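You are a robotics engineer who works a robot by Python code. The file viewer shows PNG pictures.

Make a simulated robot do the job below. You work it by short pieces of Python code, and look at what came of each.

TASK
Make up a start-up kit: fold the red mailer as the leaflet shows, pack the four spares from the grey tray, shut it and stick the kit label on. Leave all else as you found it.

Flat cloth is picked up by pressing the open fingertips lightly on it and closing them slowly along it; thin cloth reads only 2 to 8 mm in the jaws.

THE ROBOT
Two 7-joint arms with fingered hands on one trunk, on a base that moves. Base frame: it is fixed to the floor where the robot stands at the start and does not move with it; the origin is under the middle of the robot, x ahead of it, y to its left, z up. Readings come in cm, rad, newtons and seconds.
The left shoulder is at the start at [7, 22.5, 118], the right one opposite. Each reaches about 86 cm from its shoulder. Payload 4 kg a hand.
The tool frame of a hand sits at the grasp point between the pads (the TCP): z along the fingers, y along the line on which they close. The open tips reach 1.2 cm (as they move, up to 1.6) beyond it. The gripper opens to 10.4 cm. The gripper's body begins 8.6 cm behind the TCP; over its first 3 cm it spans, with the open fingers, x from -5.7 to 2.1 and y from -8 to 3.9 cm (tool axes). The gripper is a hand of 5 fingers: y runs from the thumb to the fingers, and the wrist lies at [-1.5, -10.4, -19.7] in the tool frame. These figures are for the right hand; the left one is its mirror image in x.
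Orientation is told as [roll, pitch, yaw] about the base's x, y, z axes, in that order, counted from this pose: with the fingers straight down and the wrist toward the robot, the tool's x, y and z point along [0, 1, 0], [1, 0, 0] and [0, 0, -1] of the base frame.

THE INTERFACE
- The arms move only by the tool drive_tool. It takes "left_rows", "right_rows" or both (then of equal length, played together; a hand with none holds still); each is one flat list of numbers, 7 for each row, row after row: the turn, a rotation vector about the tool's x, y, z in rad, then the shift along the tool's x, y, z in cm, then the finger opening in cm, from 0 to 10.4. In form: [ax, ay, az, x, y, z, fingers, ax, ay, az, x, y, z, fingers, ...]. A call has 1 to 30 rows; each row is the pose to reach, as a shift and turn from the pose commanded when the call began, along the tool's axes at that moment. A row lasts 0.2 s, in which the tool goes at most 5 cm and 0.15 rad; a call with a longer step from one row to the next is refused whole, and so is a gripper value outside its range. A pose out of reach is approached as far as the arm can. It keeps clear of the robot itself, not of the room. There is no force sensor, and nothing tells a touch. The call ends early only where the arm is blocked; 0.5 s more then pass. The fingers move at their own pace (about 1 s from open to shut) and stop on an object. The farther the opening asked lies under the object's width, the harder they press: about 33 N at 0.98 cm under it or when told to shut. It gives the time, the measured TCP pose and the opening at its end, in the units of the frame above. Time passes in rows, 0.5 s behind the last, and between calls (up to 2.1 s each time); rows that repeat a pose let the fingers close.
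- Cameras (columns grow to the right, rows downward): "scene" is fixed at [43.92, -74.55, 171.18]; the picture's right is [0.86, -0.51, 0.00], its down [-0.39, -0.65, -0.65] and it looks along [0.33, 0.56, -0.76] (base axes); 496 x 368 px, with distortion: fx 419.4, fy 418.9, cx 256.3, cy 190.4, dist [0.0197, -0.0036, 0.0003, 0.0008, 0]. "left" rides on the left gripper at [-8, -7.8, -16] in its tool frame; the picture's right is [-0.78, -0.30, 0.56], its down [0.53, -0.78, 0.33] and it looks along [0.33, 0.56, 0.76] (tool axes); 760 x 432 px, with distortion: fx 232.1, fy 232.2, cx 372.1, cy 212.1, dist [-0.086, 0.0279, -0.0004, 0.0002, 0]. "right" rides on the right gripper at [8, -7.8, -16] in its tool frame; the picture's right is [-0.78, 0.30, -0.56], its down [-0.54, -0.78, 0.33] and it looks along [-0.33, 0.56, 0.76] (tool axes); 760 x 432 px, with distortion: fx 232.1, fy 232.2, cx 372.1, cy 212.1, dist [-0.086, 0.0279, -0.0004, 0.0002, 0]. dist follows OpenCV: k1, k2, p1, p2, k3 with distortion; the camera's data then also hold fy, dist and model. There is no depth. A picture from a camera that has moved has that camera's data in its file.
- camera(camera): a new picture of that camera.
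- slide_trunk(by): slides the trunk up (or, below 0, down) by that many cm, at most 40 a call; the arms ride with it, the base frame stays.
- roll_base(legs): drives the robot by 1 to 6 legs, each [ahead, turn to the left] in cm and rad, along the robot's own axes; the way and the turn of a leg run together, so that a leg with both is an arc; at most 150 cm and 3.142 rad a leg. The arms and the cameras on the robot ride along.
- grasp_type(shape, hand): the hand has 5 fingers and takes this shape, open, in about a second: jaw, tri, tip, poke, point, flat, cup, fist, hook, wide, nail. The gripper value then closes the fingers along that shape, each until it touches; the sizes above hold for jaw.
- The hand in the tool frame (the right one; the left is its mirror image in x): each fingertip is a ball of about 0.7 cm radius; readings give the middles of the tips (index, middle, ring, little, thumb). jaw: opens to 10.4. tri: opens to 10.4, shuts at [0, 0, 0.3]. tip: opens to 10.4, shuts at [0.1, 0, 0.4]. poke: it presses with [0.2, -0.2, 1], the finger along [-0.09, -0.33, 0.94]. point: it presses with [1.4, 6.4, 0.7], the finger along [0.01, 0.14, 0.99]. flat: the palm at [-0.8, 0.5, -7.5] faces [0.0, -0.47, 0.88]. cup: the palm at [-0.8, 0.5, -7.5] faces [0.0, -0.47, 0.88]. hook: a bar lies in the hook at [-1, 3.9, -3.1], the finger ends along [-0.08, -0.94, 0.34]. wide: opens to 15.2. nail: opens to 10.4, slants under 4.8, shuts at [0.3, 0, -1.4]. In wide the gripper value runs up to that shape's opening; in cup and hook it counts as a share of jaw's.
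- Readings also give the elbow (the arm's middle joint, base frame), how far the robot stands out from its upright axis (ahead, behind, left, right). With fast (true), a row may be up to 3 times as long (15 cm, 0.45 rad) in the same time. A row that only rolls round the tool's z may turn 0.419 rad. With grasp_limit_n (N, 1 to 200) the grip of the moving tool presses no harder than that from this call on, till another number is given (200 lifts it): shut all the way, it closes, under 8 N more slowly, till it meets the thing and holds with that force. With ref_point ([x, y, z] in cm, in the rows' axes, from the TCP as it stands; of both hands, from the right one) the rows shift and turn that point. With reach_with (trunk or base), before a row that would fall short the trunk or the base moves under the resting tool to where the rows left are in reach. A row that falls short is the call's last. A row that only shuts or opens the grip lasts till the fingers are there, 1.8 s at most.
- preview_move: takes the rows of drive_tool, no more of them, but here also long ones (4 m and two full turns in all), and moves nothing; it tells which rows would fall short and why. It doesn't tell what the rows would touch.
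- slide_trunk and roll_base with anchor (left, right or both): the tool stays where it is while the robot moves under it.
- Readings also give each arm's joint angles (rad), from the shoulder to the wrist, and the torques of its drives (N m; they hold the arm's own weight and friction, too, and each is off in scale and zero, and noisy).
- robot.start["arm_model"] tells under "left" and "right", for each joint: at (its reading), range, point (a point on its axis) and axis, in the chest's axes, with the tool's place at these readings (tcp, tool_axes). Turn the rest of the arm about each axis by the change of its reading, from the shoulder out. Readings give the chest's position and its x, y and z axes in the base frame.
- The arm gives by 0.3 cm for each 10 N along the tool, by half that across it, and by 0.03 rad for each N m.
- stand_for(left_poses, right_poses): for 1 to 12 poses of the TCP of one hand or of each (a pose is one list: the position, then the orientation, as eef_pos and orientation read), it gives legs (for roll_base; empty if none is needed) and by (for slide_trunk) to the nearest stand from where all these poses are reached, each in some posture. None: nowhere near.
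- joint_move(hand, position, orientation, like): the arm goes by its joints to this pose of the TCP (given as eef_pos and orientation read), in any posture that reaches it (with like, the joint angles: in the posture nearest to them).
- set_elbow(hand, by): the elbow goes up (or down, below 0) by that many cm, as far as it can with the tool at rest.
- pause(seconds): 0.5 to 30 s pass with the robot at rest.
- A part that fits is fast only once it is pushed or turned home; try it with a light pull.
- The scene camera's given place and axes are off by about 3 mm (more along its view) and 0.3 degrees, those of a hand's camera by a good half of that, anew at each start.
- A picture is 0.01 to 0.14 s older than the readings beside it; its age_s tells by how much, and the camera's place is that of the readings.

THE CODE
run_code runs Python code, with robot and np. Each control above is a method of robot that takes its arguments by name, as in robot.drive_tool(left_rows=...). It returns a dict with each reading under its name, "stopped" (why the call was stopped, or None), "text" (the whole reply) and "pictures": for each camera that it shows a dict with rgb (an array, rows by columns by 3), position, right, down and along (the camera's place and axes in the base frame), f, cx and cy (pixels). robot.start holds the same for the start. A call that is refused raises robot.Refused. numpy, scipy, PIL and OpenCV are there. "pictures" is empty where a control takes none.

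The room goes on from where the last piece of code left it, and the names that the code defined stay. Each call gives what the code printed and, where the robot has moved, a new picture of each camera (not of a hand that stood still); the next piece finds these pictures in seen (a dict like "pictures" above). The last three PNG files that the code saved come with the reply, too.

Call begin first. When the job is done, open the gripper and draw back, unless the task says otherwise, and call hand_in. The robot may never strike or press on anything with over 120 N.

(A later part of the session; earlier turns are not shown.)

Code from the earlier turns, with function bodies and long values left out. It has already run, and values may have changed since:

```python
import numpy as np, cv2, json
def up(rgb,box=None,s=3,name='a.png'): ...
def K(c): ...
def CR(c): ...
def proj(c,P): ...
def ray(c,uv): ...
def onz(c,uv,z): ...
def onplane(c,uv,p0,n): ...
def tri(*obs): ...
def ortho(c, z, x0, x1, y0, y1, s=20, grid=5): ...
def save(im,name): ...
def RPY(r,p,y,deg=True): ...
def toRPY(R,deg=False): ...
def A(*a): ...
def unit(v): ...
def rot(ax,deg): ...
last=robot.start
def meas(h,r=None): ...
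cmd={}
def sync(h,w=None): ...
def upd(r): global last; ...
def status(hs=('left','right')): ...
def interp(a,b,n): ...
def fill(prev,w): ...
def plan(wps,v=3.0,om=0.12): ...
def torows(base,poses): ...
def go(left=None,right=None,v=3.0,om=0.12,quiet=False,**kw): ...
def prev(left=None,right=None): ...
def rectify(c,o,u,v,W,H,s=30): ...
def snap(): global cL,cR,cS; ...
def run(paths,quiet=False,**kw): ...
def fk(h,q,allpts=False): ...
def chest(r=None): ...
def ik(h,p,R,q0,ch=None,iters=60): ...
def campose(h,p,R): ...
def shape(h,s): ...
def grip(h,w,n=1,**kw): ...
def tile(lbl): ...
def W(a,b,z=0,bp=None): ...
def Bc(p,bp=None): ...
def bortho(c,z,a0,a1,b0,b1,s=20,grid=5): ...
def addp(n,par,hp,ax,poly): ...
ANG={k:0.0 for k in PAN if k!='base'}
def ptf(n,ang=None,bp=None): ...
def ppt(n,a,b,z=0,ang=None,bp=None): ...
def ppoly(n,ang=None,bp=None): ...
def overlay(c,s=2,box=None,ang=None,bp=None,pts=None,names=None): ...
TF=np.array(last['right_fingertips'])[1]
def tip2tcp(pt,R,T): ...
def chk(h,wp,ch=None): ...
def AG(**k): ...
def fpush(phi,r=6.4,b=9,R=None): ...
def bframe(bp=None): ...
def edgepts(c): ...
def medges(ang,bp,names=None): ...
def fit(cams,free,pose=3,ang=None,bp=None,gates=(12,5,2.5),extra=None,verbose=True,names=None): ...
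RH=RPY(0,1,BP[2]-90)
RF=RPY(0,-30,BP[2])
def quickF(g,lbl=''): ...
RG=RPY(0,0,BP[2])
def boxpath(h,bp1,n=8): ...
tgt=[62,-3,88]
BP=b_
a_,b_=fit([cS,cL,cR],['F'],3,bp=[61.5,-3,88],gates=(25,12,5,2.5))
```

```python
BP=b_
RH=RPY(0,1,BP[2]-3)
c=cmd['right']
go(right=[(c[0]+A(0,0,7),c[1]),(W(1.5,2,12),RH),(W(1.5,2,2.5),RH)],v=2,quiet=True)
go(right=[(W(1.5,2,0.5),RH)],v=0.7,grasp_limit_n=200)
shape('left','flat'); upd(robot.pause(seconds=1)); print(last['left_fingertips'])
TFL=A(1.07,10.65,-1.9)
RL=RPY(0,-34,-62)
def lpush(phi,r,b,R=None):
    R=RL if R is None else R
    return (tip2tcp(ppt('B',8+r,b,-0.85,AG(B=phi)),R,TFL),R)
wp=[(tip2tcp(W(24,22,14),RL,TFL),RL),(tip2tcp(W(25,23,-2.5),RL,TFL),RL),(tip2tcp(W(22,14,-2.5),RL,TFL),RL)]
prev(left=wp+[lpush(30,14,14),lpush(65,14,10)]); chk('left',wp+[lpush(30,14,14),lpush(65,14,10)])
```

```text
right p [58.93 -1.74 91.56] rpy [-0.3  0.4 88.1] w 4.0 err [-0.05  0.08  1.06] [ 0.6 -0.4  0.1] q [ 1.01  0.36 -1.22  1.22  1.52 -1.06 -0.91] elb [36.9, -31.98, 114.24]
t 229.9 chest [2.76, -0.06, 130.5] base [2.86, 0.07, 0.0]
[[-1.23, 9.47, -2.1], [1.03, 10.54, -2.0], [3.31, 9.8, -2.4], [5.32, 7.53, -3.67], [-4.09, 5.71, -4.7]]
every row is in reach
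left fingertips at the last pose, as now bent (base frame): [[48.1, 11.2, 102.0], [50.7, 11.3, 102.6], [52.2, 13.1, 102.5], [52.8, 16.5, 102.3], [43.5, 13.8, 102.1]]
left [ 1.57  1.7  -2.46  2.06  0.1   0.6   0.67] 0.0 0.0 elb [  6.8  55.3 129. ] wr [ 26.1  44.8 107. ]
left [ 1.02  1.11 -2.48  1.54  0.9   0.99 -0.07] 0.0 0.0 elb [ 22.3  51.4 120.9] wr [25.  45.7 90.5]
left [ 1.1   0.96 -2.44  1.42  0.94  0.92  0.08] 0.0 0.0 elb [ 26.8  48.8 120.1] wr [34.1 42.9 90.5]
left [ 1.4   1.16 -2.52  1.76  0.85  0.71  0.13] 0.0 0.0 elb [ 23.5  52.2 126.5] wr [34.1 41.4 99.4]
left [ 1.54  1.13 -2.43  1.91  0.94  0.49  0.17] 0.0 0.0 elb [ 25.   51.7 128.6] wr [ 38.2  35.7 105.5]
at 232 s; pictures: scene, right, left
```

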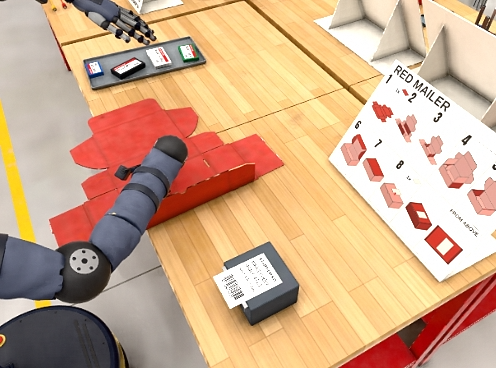

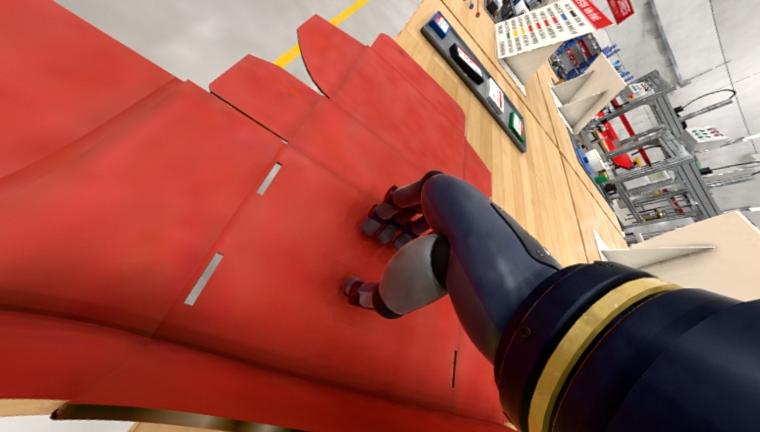

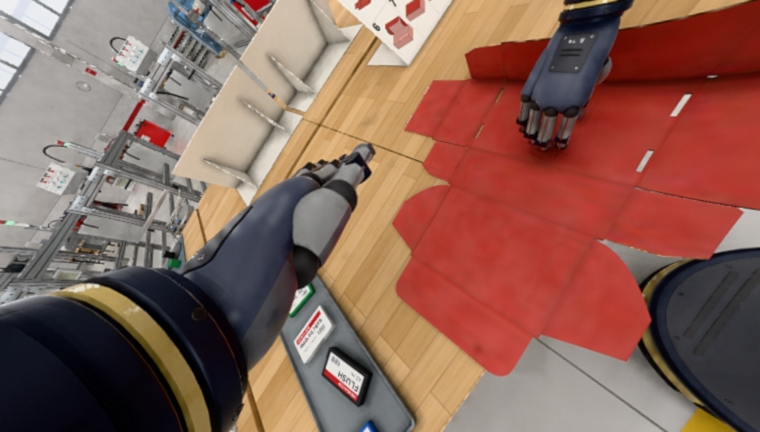

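```python
go(left=wp[:2],quiet=True); go(left=wp[2:],v=1.5,quiet=True)
go(left=[lpush(0,14,14),lpush(10,14,14),lpush(20,14,13.5),lpush(30,14,13),lpush(40,14,12),lpush(50,13.5,11),lpush(60,13,10),lpush(68,13,9)],v=1.0)
snap()
a_,b_=fit([cS,cL,cR],['B','lid','dL'],3,AG(B=62,lid=8),gates=(20,10,5,2.5))
save(overlay(cS,3,(30,40,330,270),a_,b_),'a.png')
```

```text
left p [47.11 16.81 94.41] rpy [ -0.1 -34.1 -61.9] w 0.0 err [-0.06  0.25  0.06] [-0.2  0.   0.1] q [-0.11  0.57 -0.05  1.88  1.64 -0.97 -1.16] elb [8.93, 40.15, 102.53]
t 244.2 chest [2.61, -0.06, 130.46] base [2.87, 0.06, 0.0]
fit {'B': '67.9±0.5', 'lid': '2.7±0.8', 'dL': '2.4±1.9'} [61.09 -3.11 90.71] n [508, 361, 442] rms 0.98
at 244 s; pictures: scene, left, a.png
```

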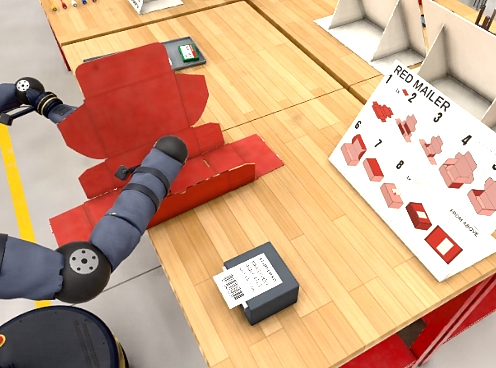

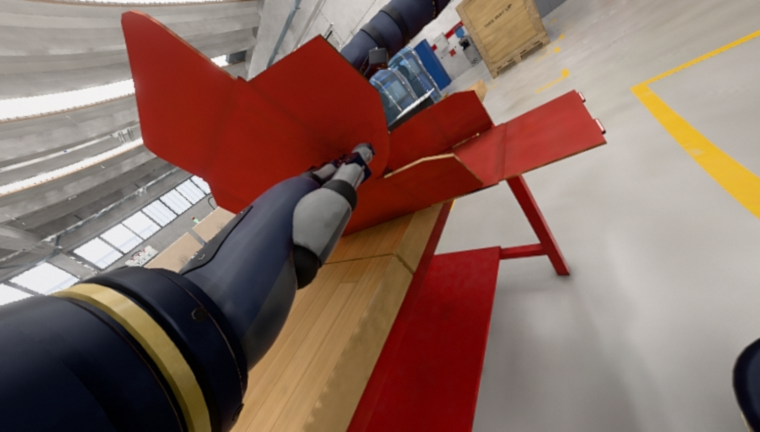

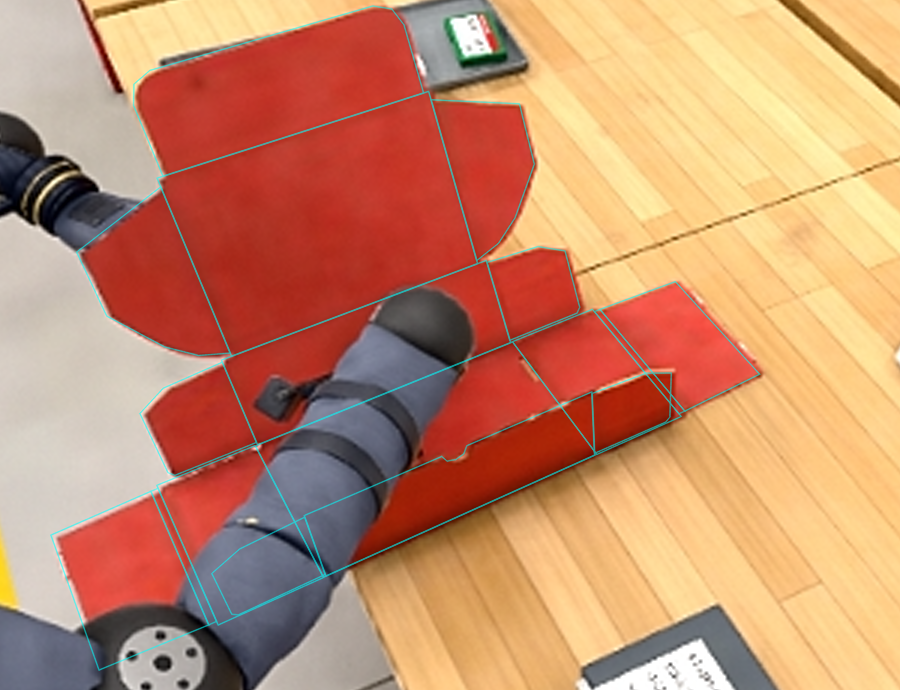

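```python
BP=b_
RL2=RPY(0,-32,-70)
go(left=[lpush(74,12.5,6,RL2),lpush(80,12,3,RL2)],v=1.0,quiet=True)
upd(robot.pause(seconds=2))
go(left=[lpush(p,12,3,RL2) for p in (70,60,50,42)],v=0.8,quiet=True)
snap()
a_,b_=fit([cS,cL,cR],['B','lid','dL'],3,AG(B=52,lid=2),gates=(20,10,5,2.5))
ANG.update(a_); BP=b_
RH=RPY(0,1,BP[2])
go(right=[(W(1.5,2,2.6),RH),(W(0,1,2.6),RH,1.5),(W(-3.0,0.5,2.6),RH),(W(-3.0,0.5,0.4),RH)],v=1.0)
snap()
save(overlay(cS,3,(30,40,330,270)),'a.png')
```

```text
fit {'B': '44.7±0.4', 'lid': '-0.5±0.6', 'dL': '-3.4±1.3'} [61.18 -3.14 90.71] n [432, 419, 373] rms 0.93
right p [60.79 -6.1  91.54] rpy [-0.1  0.7 90.7] w 1.54 err [0.07 0.05 1.14] [ 0.3 -0.1 -0. ] q [ 1.01  0.39 -1.16  1.12  1.59 -1.15 -1.08] elb [36.84, -33.27, 114.53]
t 254.3 chest [2.57, -0.06, 130.49] base [2.86, 0.06, 0.0]
at 254 s; pictures: scene, right, left, a.png
```

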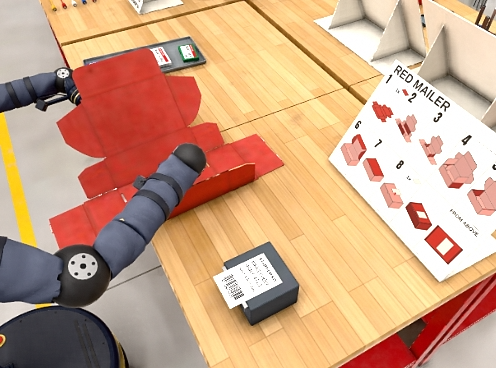

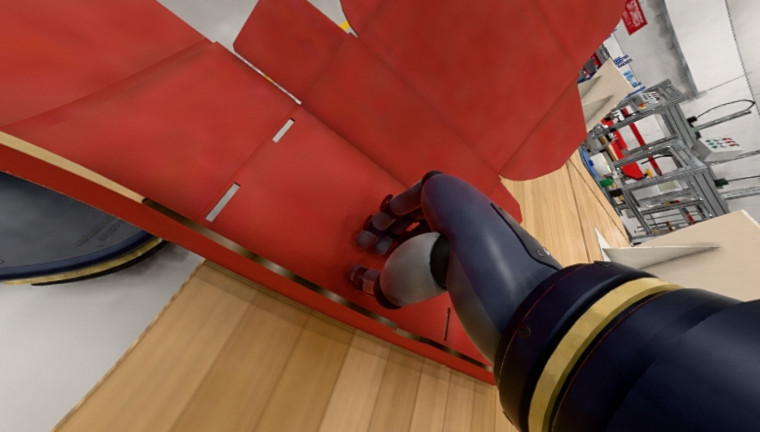

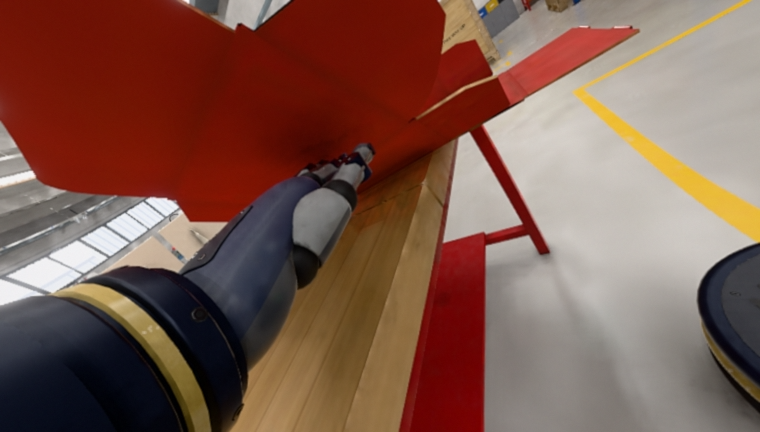

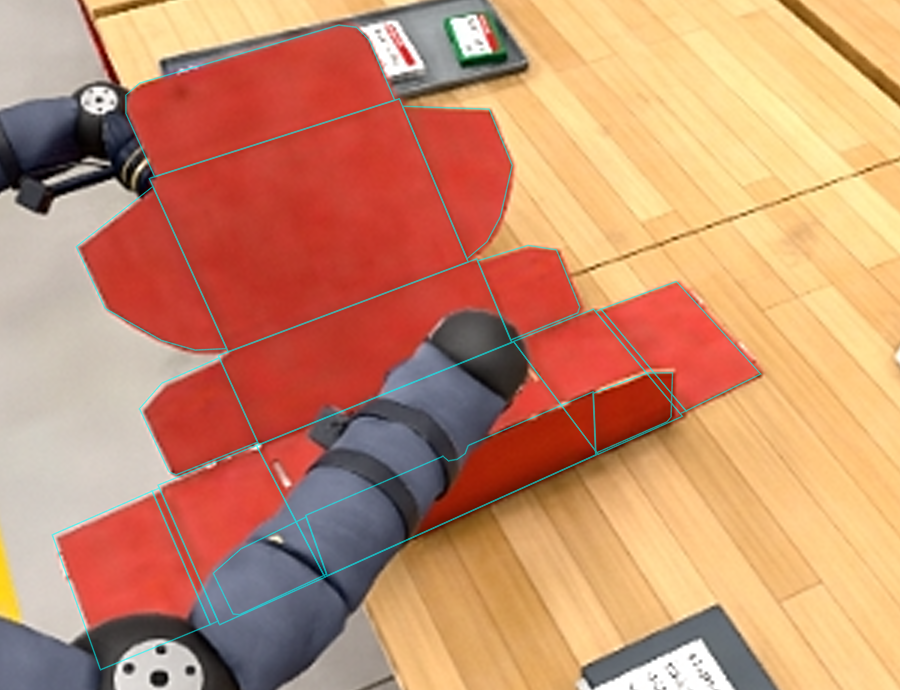

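```python
go(left=[lpush(p,r,2,RL2) for p,r in ((45,12),(55,12),(65,12),(75,11.5),(85,11),(95,10.5),(105,10),(113,10),(120,10))],v=1.0)
snap()
a_,b_=fit([cS,cL,cR],['B','lid'],3,AG(B=116,lid=2),gates=(20,10,5,2.5))
save(overlay(cS,3,(30,40,330,270),a_,b_),'a.png'); save(overlay(cL,2,None,a_,b_),'b.png')
upd(robot.pause(seconds=8))
go(left=[lpush(p,10,2,RL2) for p in (110,100,90,80,70,60)],v=0.6,quiet=True)
snap()
a_,b_=fit([cS,cL,cR],['B','lid'],3,AG(B=88,lid=0),gates=(20,10,5,2.5))
save(overlay(cS,3,(30,40,330,270),a_,b_),'c.png')
```

```text
left p [55.35  7.87 92.02] rpy [  0.2 -32.4 -69.9] w 0.0 err [-0.04  0.13  0.04] [-0.4 -0.3  0.2] q [ 0.28  0.38 -0.32  1.53  1.52 -1.04 -1.2 ] elb [20.16, 34.03, 101.44]
t 259.0 chest [2.76, 0.08, 130.44] base [2.87, 0.06, 0.002]
fit {'B': '118.5±0.2', 'lid': '-0.8±0.4'} [60.94 -3.41 90.99] n [440, 229, 649] rms 0.89
fit {'B': '91.6±0.4', 'lid': '-0.2±0.8'} [61.23 -3.36 90.99] n [474, 283, 815] rms 0.86
at 272 s; pictures: scene, left, a.png, b.png, c.png
```

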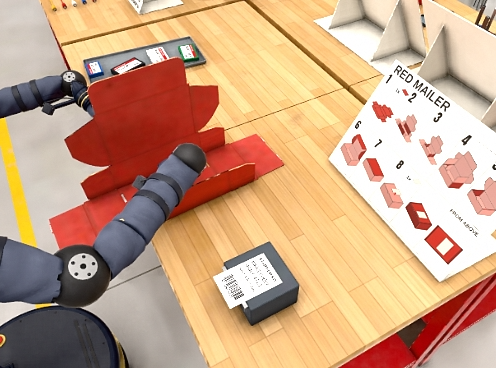

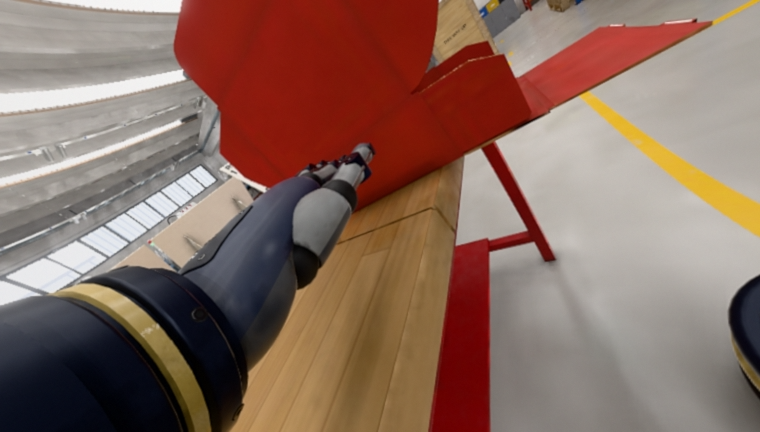

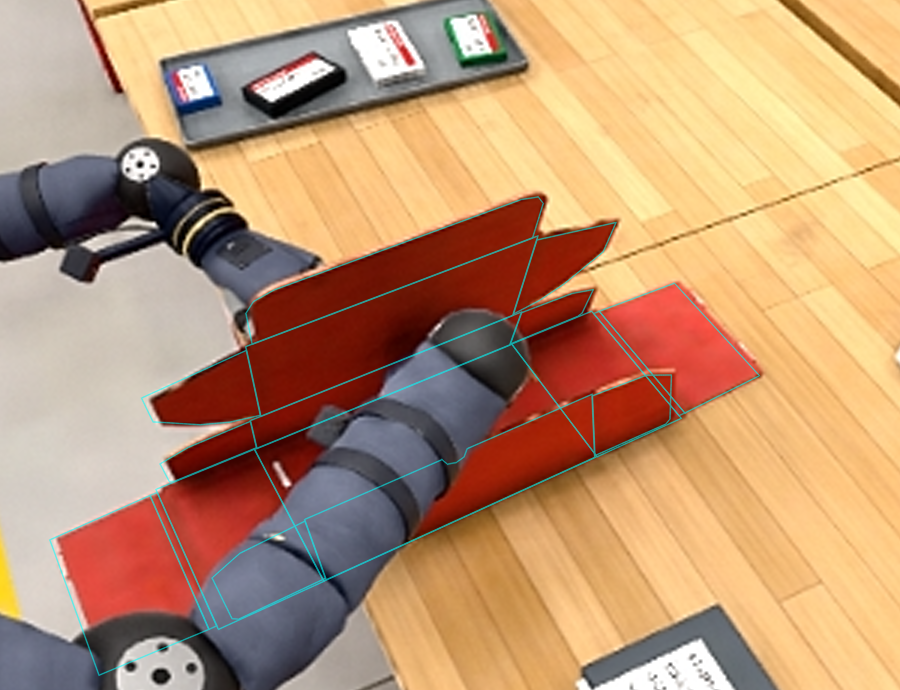

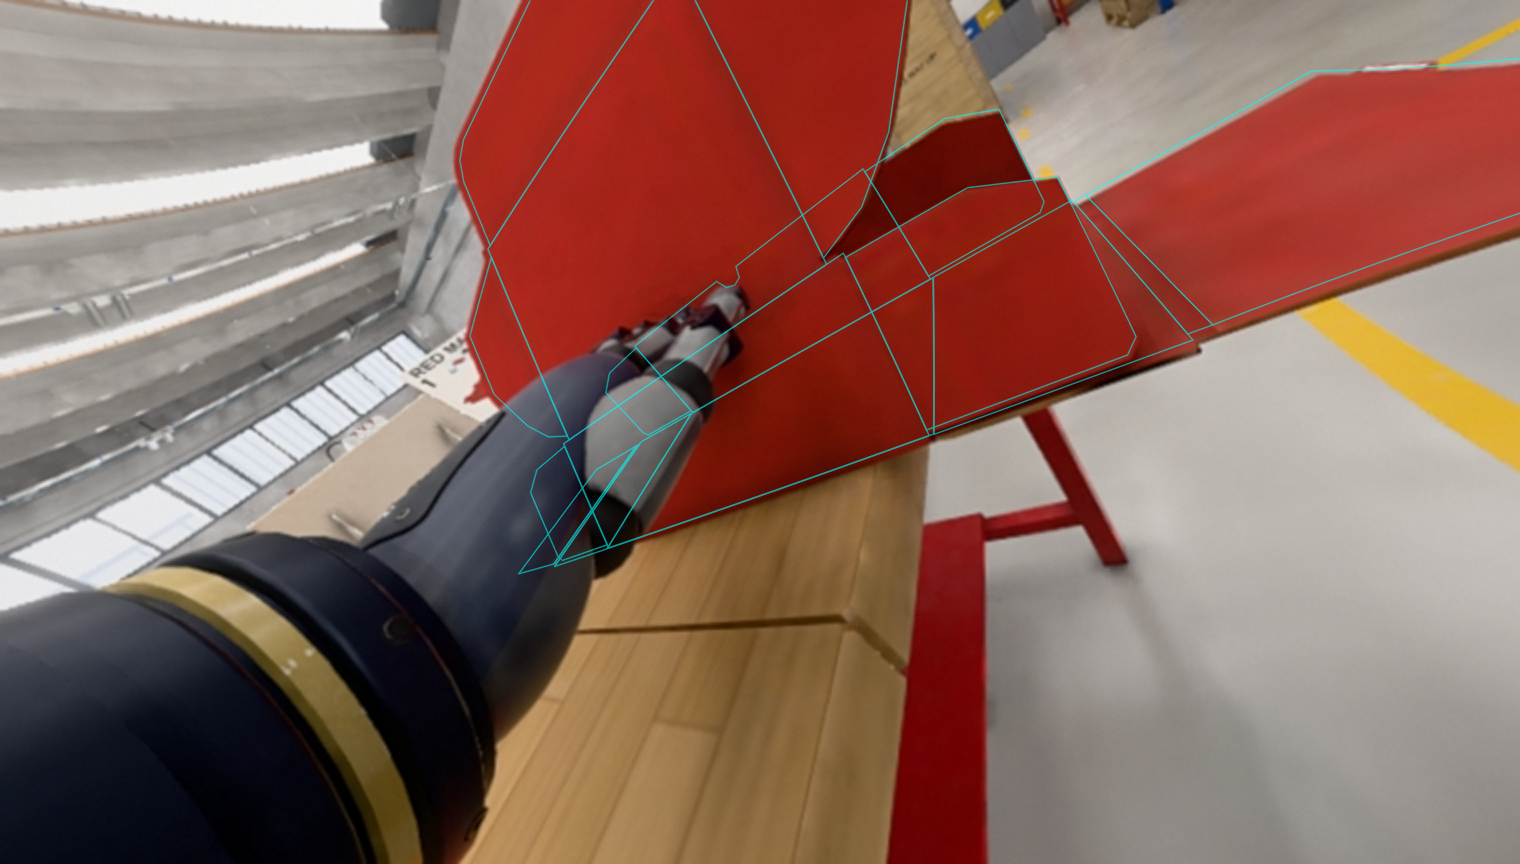

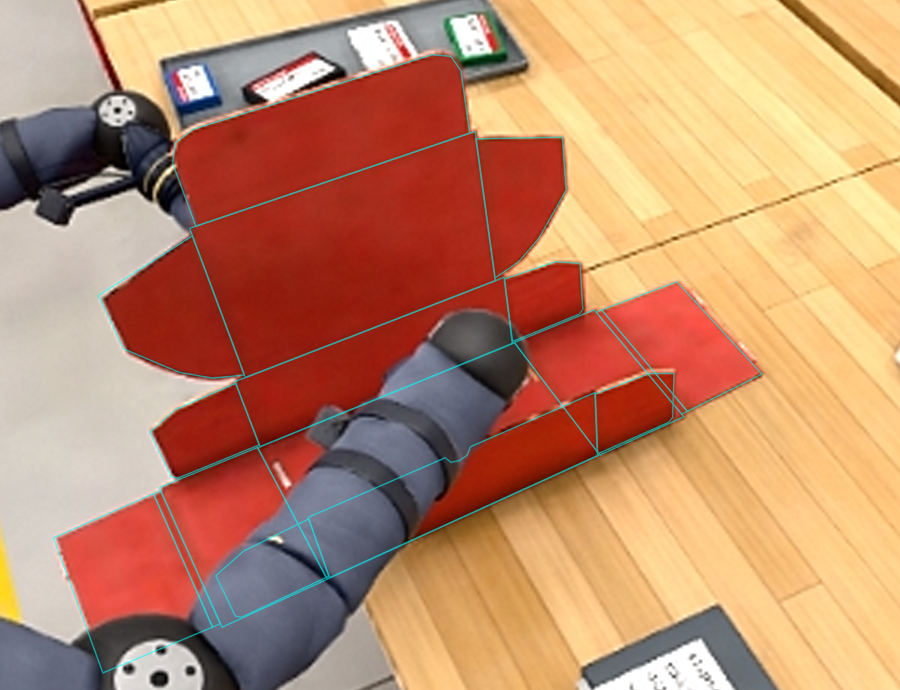

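```python
ANG.update(a_); BP=b_; ANG.update(dL=0,eFL=0,eFR=0,F=87.5,lid=0)
go(left=[(tip2tcp(W(19,12,10),RL2,TFL),RL2),(tip2tcp(W(17,22,12),RPY(0,-30,-25),TFL),RPY(0,-30,-25))],quiet=True)
shape('left','point'); upd(robot.pause(seconds=1)); print(last['left_fingertips'])
TPL=np.array(last['left_fingertips'][0])
RE=RPY(0,-25,-5)
def epush(n,phi,r=5.7,h=4.5,R=None,T=None,off=0.85):
    R=RE if R is None else R; T=TPL if T is None else T
    sa=1 if n[1]=='B' else -1; sb=1 if n[2]=='L' else -1
    return (tip2tcp(ppt(n,sa*(8+h),sb*(12+r),-off,AG(**{n:phi})),R,T),R)
wp=[(tip2tcp(W(12,21,6),RE,TPL),RE),epush('eBL',-15)]
prev(left=wp+[epush('eBL',60),epush('eBL',120),epush('eFL',-15),epush('eFL',120)])
chk('left',wp+[epush('eBL',60),epush('eBL',120),epush('eFL',-15),epush('eFL',120)])
```

```text
[[-1.25, 5.83, 0.24], [0.98, -0.75, -5.77], [2.45, -0.98, -6.3], [3.72, -1.0, -6.73], [-1.78, 3.04, -2.69]]
every row is in reach
left fingertips at the last pose, as now bent (base frame): [[51.3, -6.4, 94.8], [43.1, -3.4, 97.5], [42.7, -1.9, 98.0], [42.7, -0.7, 98.3], [47.5, -6.6, 96.4]]
left [-0.84 -0.1  -0.36  2.43 -0.45 -0.56  0.13] 0.0 0.0 elb [-13.4  18.5 107.1] wr [ 17.2  13.  107.2]
left [-0.69 -0.15 -0.36  2.32 -0.45 -0.61  0.12] 0.0 0.0 elb [ -9.6  16.7 104.2] wr [ 20.9  11.3 105.9]
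left [-0.67 -0.36 -0.46  2.18 -0.65 -0.56  0.1 ] 0.0 0.0 elb [ -7.9   9.9 105.3] wr [ 22.7   4.5 105.7]
left [-0.44 -0.36 -0.43  2.06 -0.62 -0.67  0.15] 0.01 0.0 elb [ -1.7  10.2 102. ] wr [ 28.4   3.8 105.7]
left [-0.51 -0.38 -0.82  1.84 -1.27 -0.78  0.75] 0.0 0.0 elb [ -3.8   8.8 103.5] wr [ 21.3  -9.4 105.8]
left [-0.35 -0.32 -0.6   1.95 -0.86 -0.78  0.44] 0.0 0.0 elb [  0.7  11.  100.8] wr [ 28.5  -1.6 106.1]
at 276 s; pictures: scene, left
```

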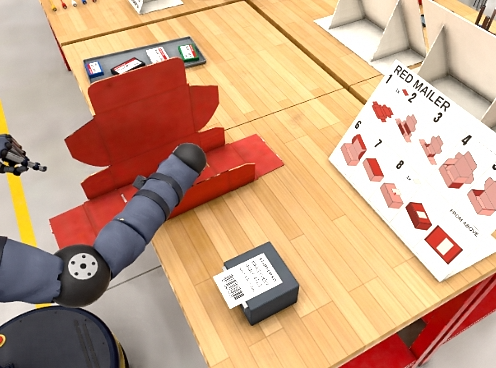

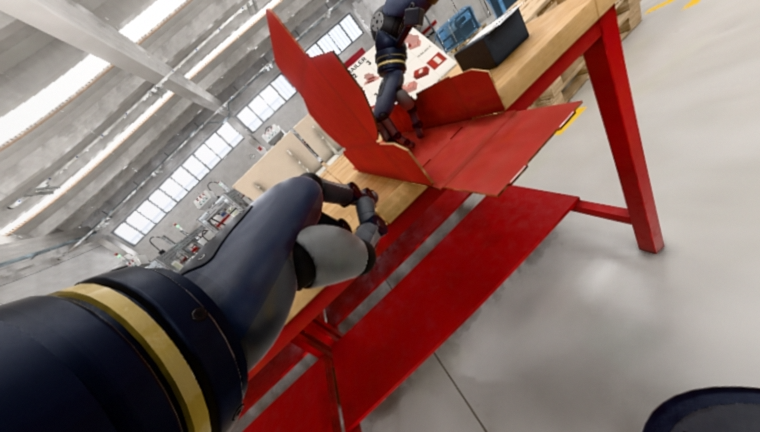

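```python
RH=RPY(0,1,BP[2]-15)
go(right=[(W(-3.0,0.5,2.6),cmd['right'][1]),(W(-1.5,1.0,2.8),RH,3)],v=1.0,quiet=True)
upd(robot.roll_base(legs=[[-5,0]],anchor='both')); sync('left'); sync('right')
go(right=[(W(-1.5,1.0,2.2),RH),(W(-1.5,1.0,0.6),RH)],v=0.8)
def RY(y,p=-25): return RPY(0,p,y)
seq=[(-15,-5),(0,-5),(20,0),(40,5),(60,10),(80,15),(100,20),(112,22),(122,22)]
wpe=[epush('eBL',a,R=RY(y)) for a,y in seq]
prev(left=wp[:1]+wpe); chk('left',wp[:1]+wpe)
```

```text
right p [60.2  -4.76 91.47] rpy [-0.2  0.6 76.1] w 2.84 err [-0.06  0.11  0.87] [ 0.4 -0.3  0.1] q [ 1.04  0.31 -1.16  0.99  1.51 -1.03 -0.89] elb [33.11, -31.15, 115.08]
t 280.8 chest [-2.42, -0.09, 130.26] base [-1.7, -0.04, -0.0]
every row is in reach
left fingertips at the last pose, as now bent (base frame): [[51.3, -1.0, 94.5], [42.6, -2.0, 97.2], [41.6, -0.8, 97.7], [41.0, 0.3, 98.0], [48.0, -2.8, 96.1]]
left [-0.63 -0.11 -0.33  2.37 -0.37 -0.7   0.1 ] 0.0 0.0 elb [-13.1  18.3 102.7] wr [ 17.2  13.  107.2]
left [-0.5  -0.16 -0.33  2.24 -0.39 -0.72  0.1 ] 0.0 0.0 elb [ -9.3  16.5 100.9] wr [ 20.9  11.3 105.9]
left [-0.52 -0.2  -0.36  2.23 -0.44 -0.7   0.1 ] 0.0 0.0 elb [ -9.8  15.1 101.4] wr [ 20.5   9.8 105.9]
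left [-0.58 -0.38 -0.39  2.17 -0.65 -0.61  0.14] 0.01 0.0 elb [-10.5   9.4 103.9] wr [ 20.3   5.8 105.8]
left [-0.53 -0.39 -0.49  2.08 -0.97 -0.68  0.46] 0.0 0.0 elb [ -9.2   9.1 103.3] wr [ 20.9   1.9 105.8]
left [-0.44 -0.39 -0.56  1.97 -1.16 -0.8   0.69] 0.0 0.0 elb [ -6.8   8.8 102.4] wr [ 22.3  -1.6 105.7]
left [-0.33 -0.4  -0.6   1.86 -1.26 -0.94  0.85] 0.01 0.0 elb [ -3.6   8.6 101.4] wr [ 24.3  -4.5 105.7]
left [-0.21 -0.4  -0.63  1.75 -1.3  -1.08  0.97] 0.0 0.0 elb [1.000e-01 8.600e+00 1.006e+02] wr [ 26.6  -6.8 105.7]
left [-0.15 -0.4  -0.63  1.7  -1.29 -1.13  1.01] 0.0 0.0 elb [  1.9   8.6 100.4] wr [ 28.   -7.4 105.7]
left [-0.12 -0.4  -0.61  1.69 -1.27 -1.13  1.  ] 0.01 0.0 elb [  2.6   8.5 100.4] wr [ 29.   -7.1 105.7]
at 281 s; pictures: scene, right
```

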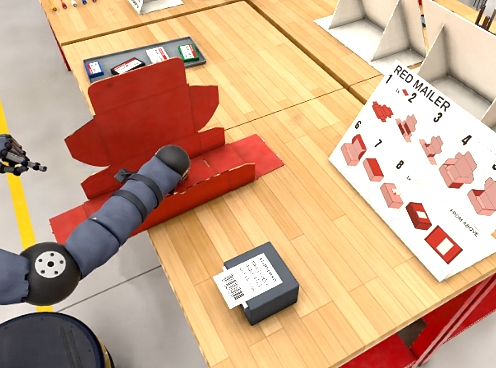

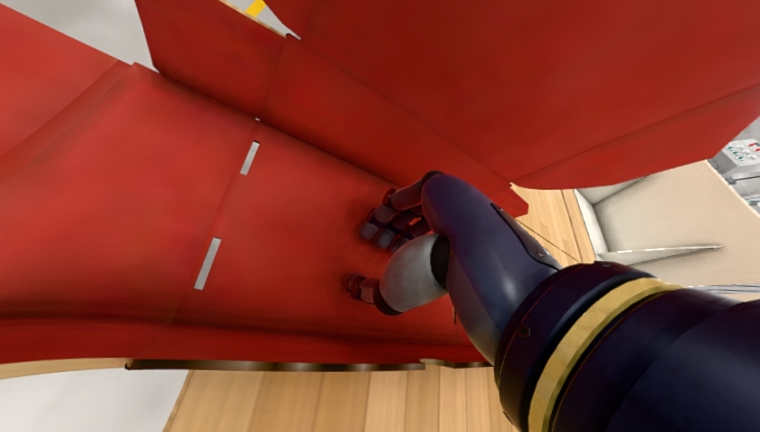

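```python
upd(robot.set_elbow(hand='left',by=12)); status(['left'])
go(left=wp[:1]+wpe[:1],v=2,quiet=True)
go(left=wpe[1:],v=1.0)
snap()
a_,b_=fit([cS,cL,cR],['B','eBL'],3,AG(eBL=118),gates=(10,5,2.5))
save(overlay(cS,4,(30,90,230,270),a_,b_),'a.png'); save(overlay(cR,2,None,a_,b_),'b.png')
upd(robot.pause(seconds=5))
go(left=[epush('eBL',a,R=RY(22)) for a in (110,100,90,80,70,55)],v=0.7,quiet=True)
snap()
a_,b_=fit([cS,cL,cR],['B','eBL'],3,AG(eBL=90),gates=(10,5,2.5))
save(overlay(cR,2,None,a_,b_),'c.png')
```

```text
left p [31.14 15.82 95.08] rpy [  0.4 -30.1 -25.3] w 0.0 err [-0.07  0.05  0.11] [-0.  -0.1 -0. ] q [-0.42  1.09 -0.66  2.45 -0.75 -0.64  1.35] elb [-0.24, 51.11, 114.39]
t 283.3 chest [-2.33, 0.04, 130.28] base [-1.7, -0.04, -0.0]
left p [45.92 -1.89 92.31] rpy [ -0.2 -25.1  21.6] w 9.58 err [-0.11 -0.1   0.05] [-0.2 -0.2 -0.5] q [ 0.27 -0.03 -1.05  1.7  -0.85 -1.62  1.28] elb [14.44, 19.89, 99.05]
t 290.0 chest [-2.27, 0.02, 130.32] base [-1.7, -0.04, -0.0]
fit {'B': '87.4±0.2', 'eBL': '125.5±0.5'} [61.43 -3.25 91.71] n [467, 616, 531] rms 0.87
fit {'B': '84.5±0.2', 'eBL': '94.5±0.5'} [61.54 -3.27 91.48] n [510, 321, 574] rms 0.95
at 299 s; pictures: scene, left, a.png, b.png, c.png
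```

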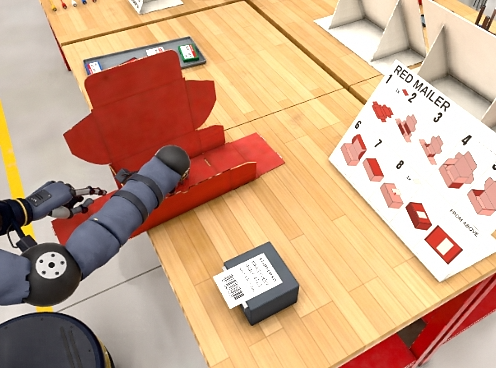

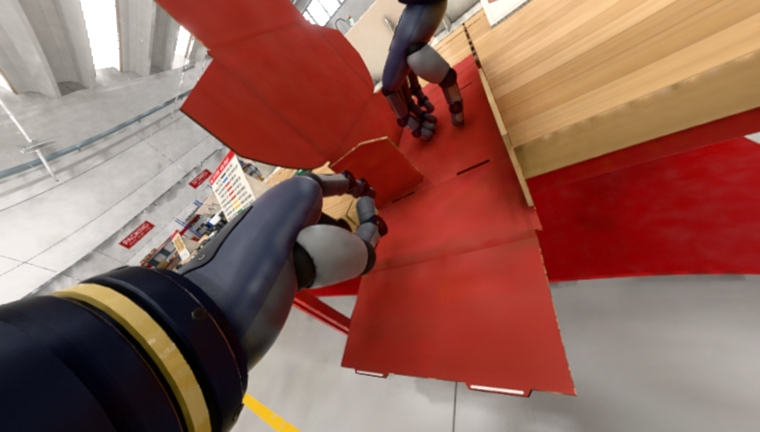

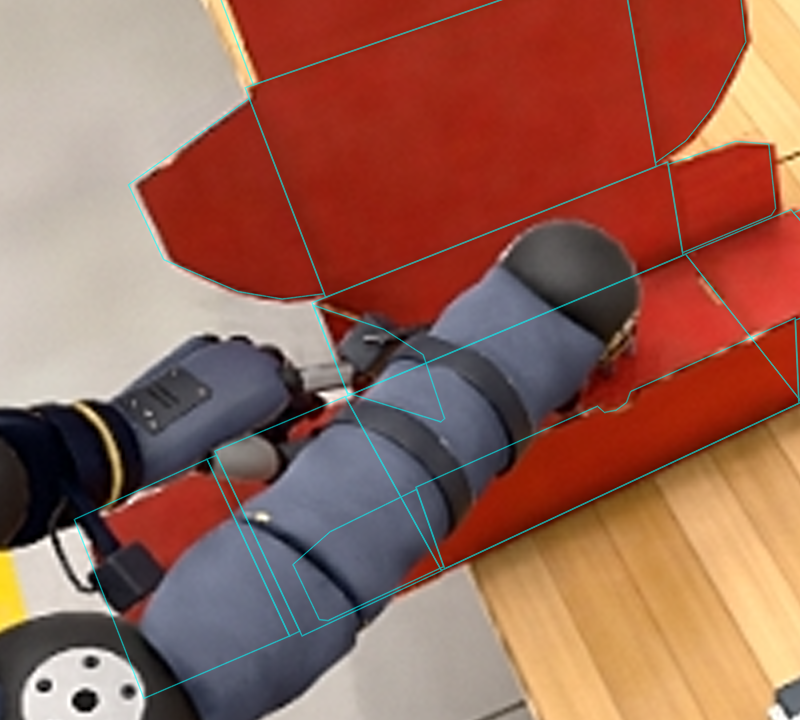

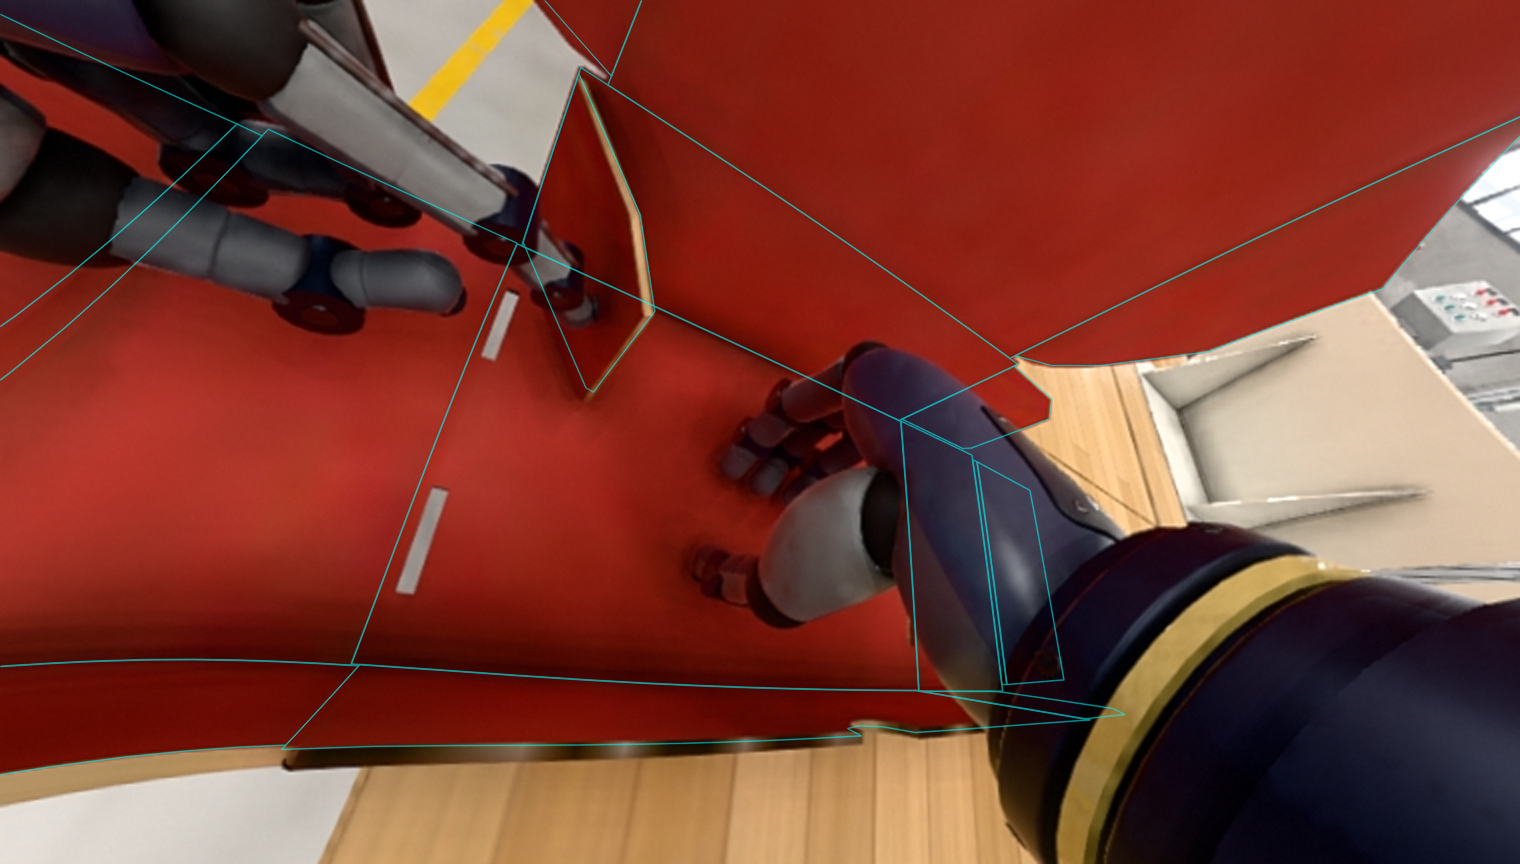

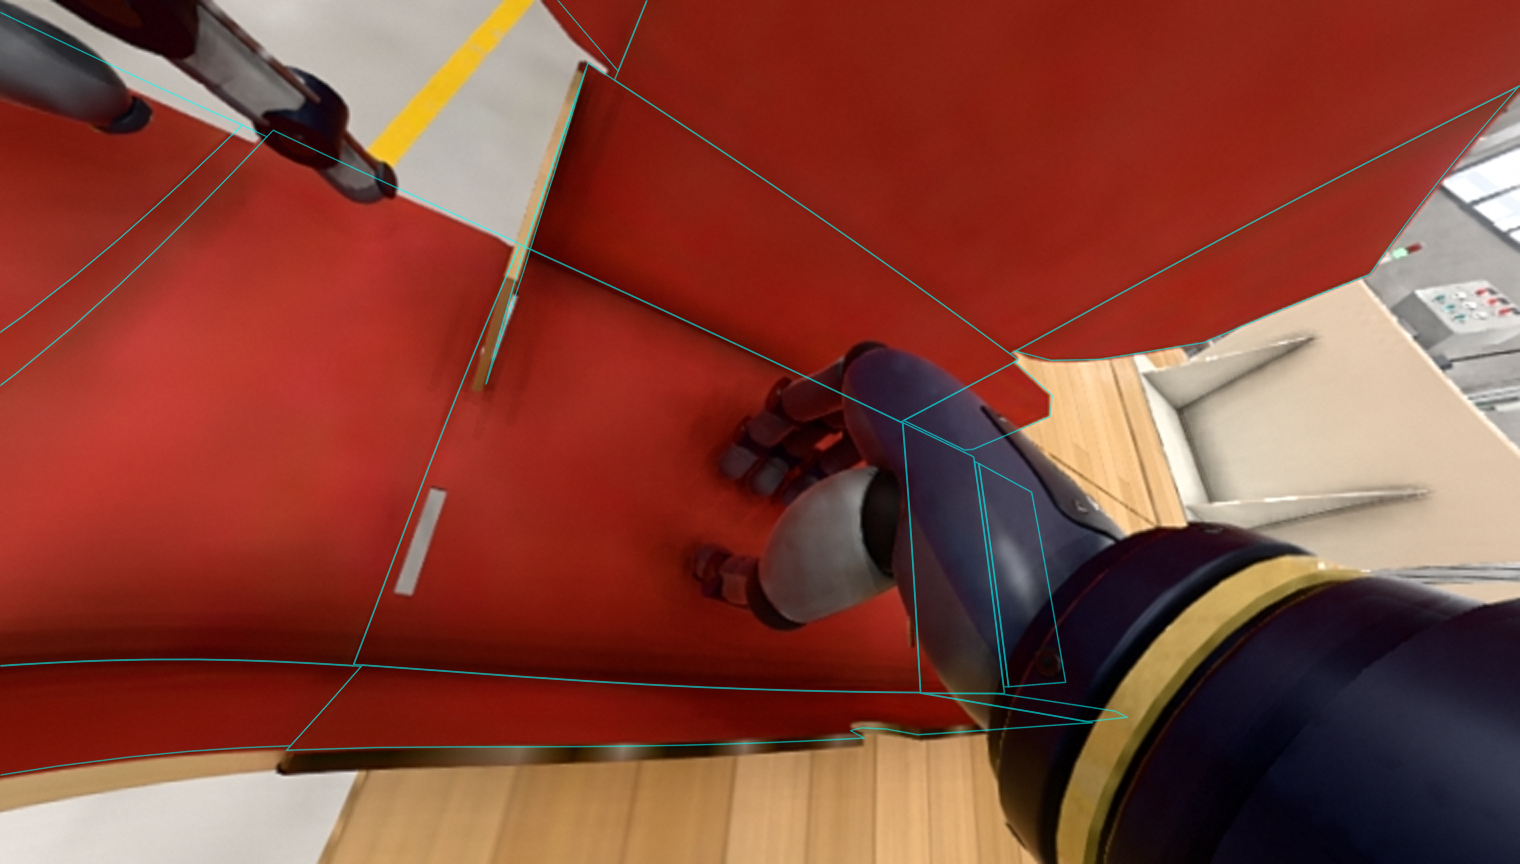

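```python
ANG.update(a_); BP=b_
seq=[(-15,0),(0,0),(20,0),(40,0),(60,-3),(80,-6),(100,-10),(110,-10),(117,-10)]
wpe=[epush('eFL',a,R=RY(y)) for a,y in seq]
pre=[(tip2tcp(W(5,22.5,6),RY(10),TPL),RY(10)),(tip2tcp(W(-10.8,22.5,6),RY(0),TPL),RY(0))]
r=prev(left=pre+wpe)
if 'every row' in r['text']:
    go(left=pre+wpe[:1],v=2,quiet=True)
    go(left=wpe[1:],v=1.0)
    snap()
    a_,b_=fit([cS,cL,cR],['F','eFL'],3,AG(eFL=118),gates=(10,5,2.5))
    upd(robot.pause(seconds=5))
    go(left=[epush('eFL',a,R=RY(-10)) for a in (110,100,90,80,70,55)],v=0.7,quiet=True)
    snap()
    a_,b_=fit([cS,cL,cR],['F','B','eFL','eBL'],3,AG(eFL=90),gates=(10,5,2.5))
    save(overlay(cR,2,None,a_,b_),'b.png');save(overlay(cL,2,None,a_,b_),'c.png')
```

```text
every row is in reach
left fingertips at the last pose, as now bent (base frame): [[51.5, -6.4, 95.4], [43.4, -2.6, 97.6], [43.1, -1.0, 98.0], [43.1, 0.2, 98.4], [47.4, -6.1, 96.5]]
left p [46.1  -3.87 92.77] rpy [ -0.1 -25.  -10. ] w 0.03 err [-0.26  0.23  0.13] [-0.1 -0.   0. ] q [ 0.59  0.32 -1.37  1.9  -0.38 -1.34  1.31] elb [23.15, 31.07, 104.18]
t 306.8 chest [-2.26, 0.05, 130.27] base [-1.7, -0.04, -0.0]
fit {'F': '90.0±0.3', 'eFL': '120.5±0.4'} [61.68 -3.41 92.07] n [507, 336, 612] rms 0.85
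fit {'F': '86.4±0.4', 'B': '84.2±0.2', 'eFL': '90.0±0.4', 'eBL': '96.3±0.3'} [61.32 -3.6  91.94] n [482, 304, 865] rms 0.93
at 315 s; pictures: scene, left, b.png, c.png
```

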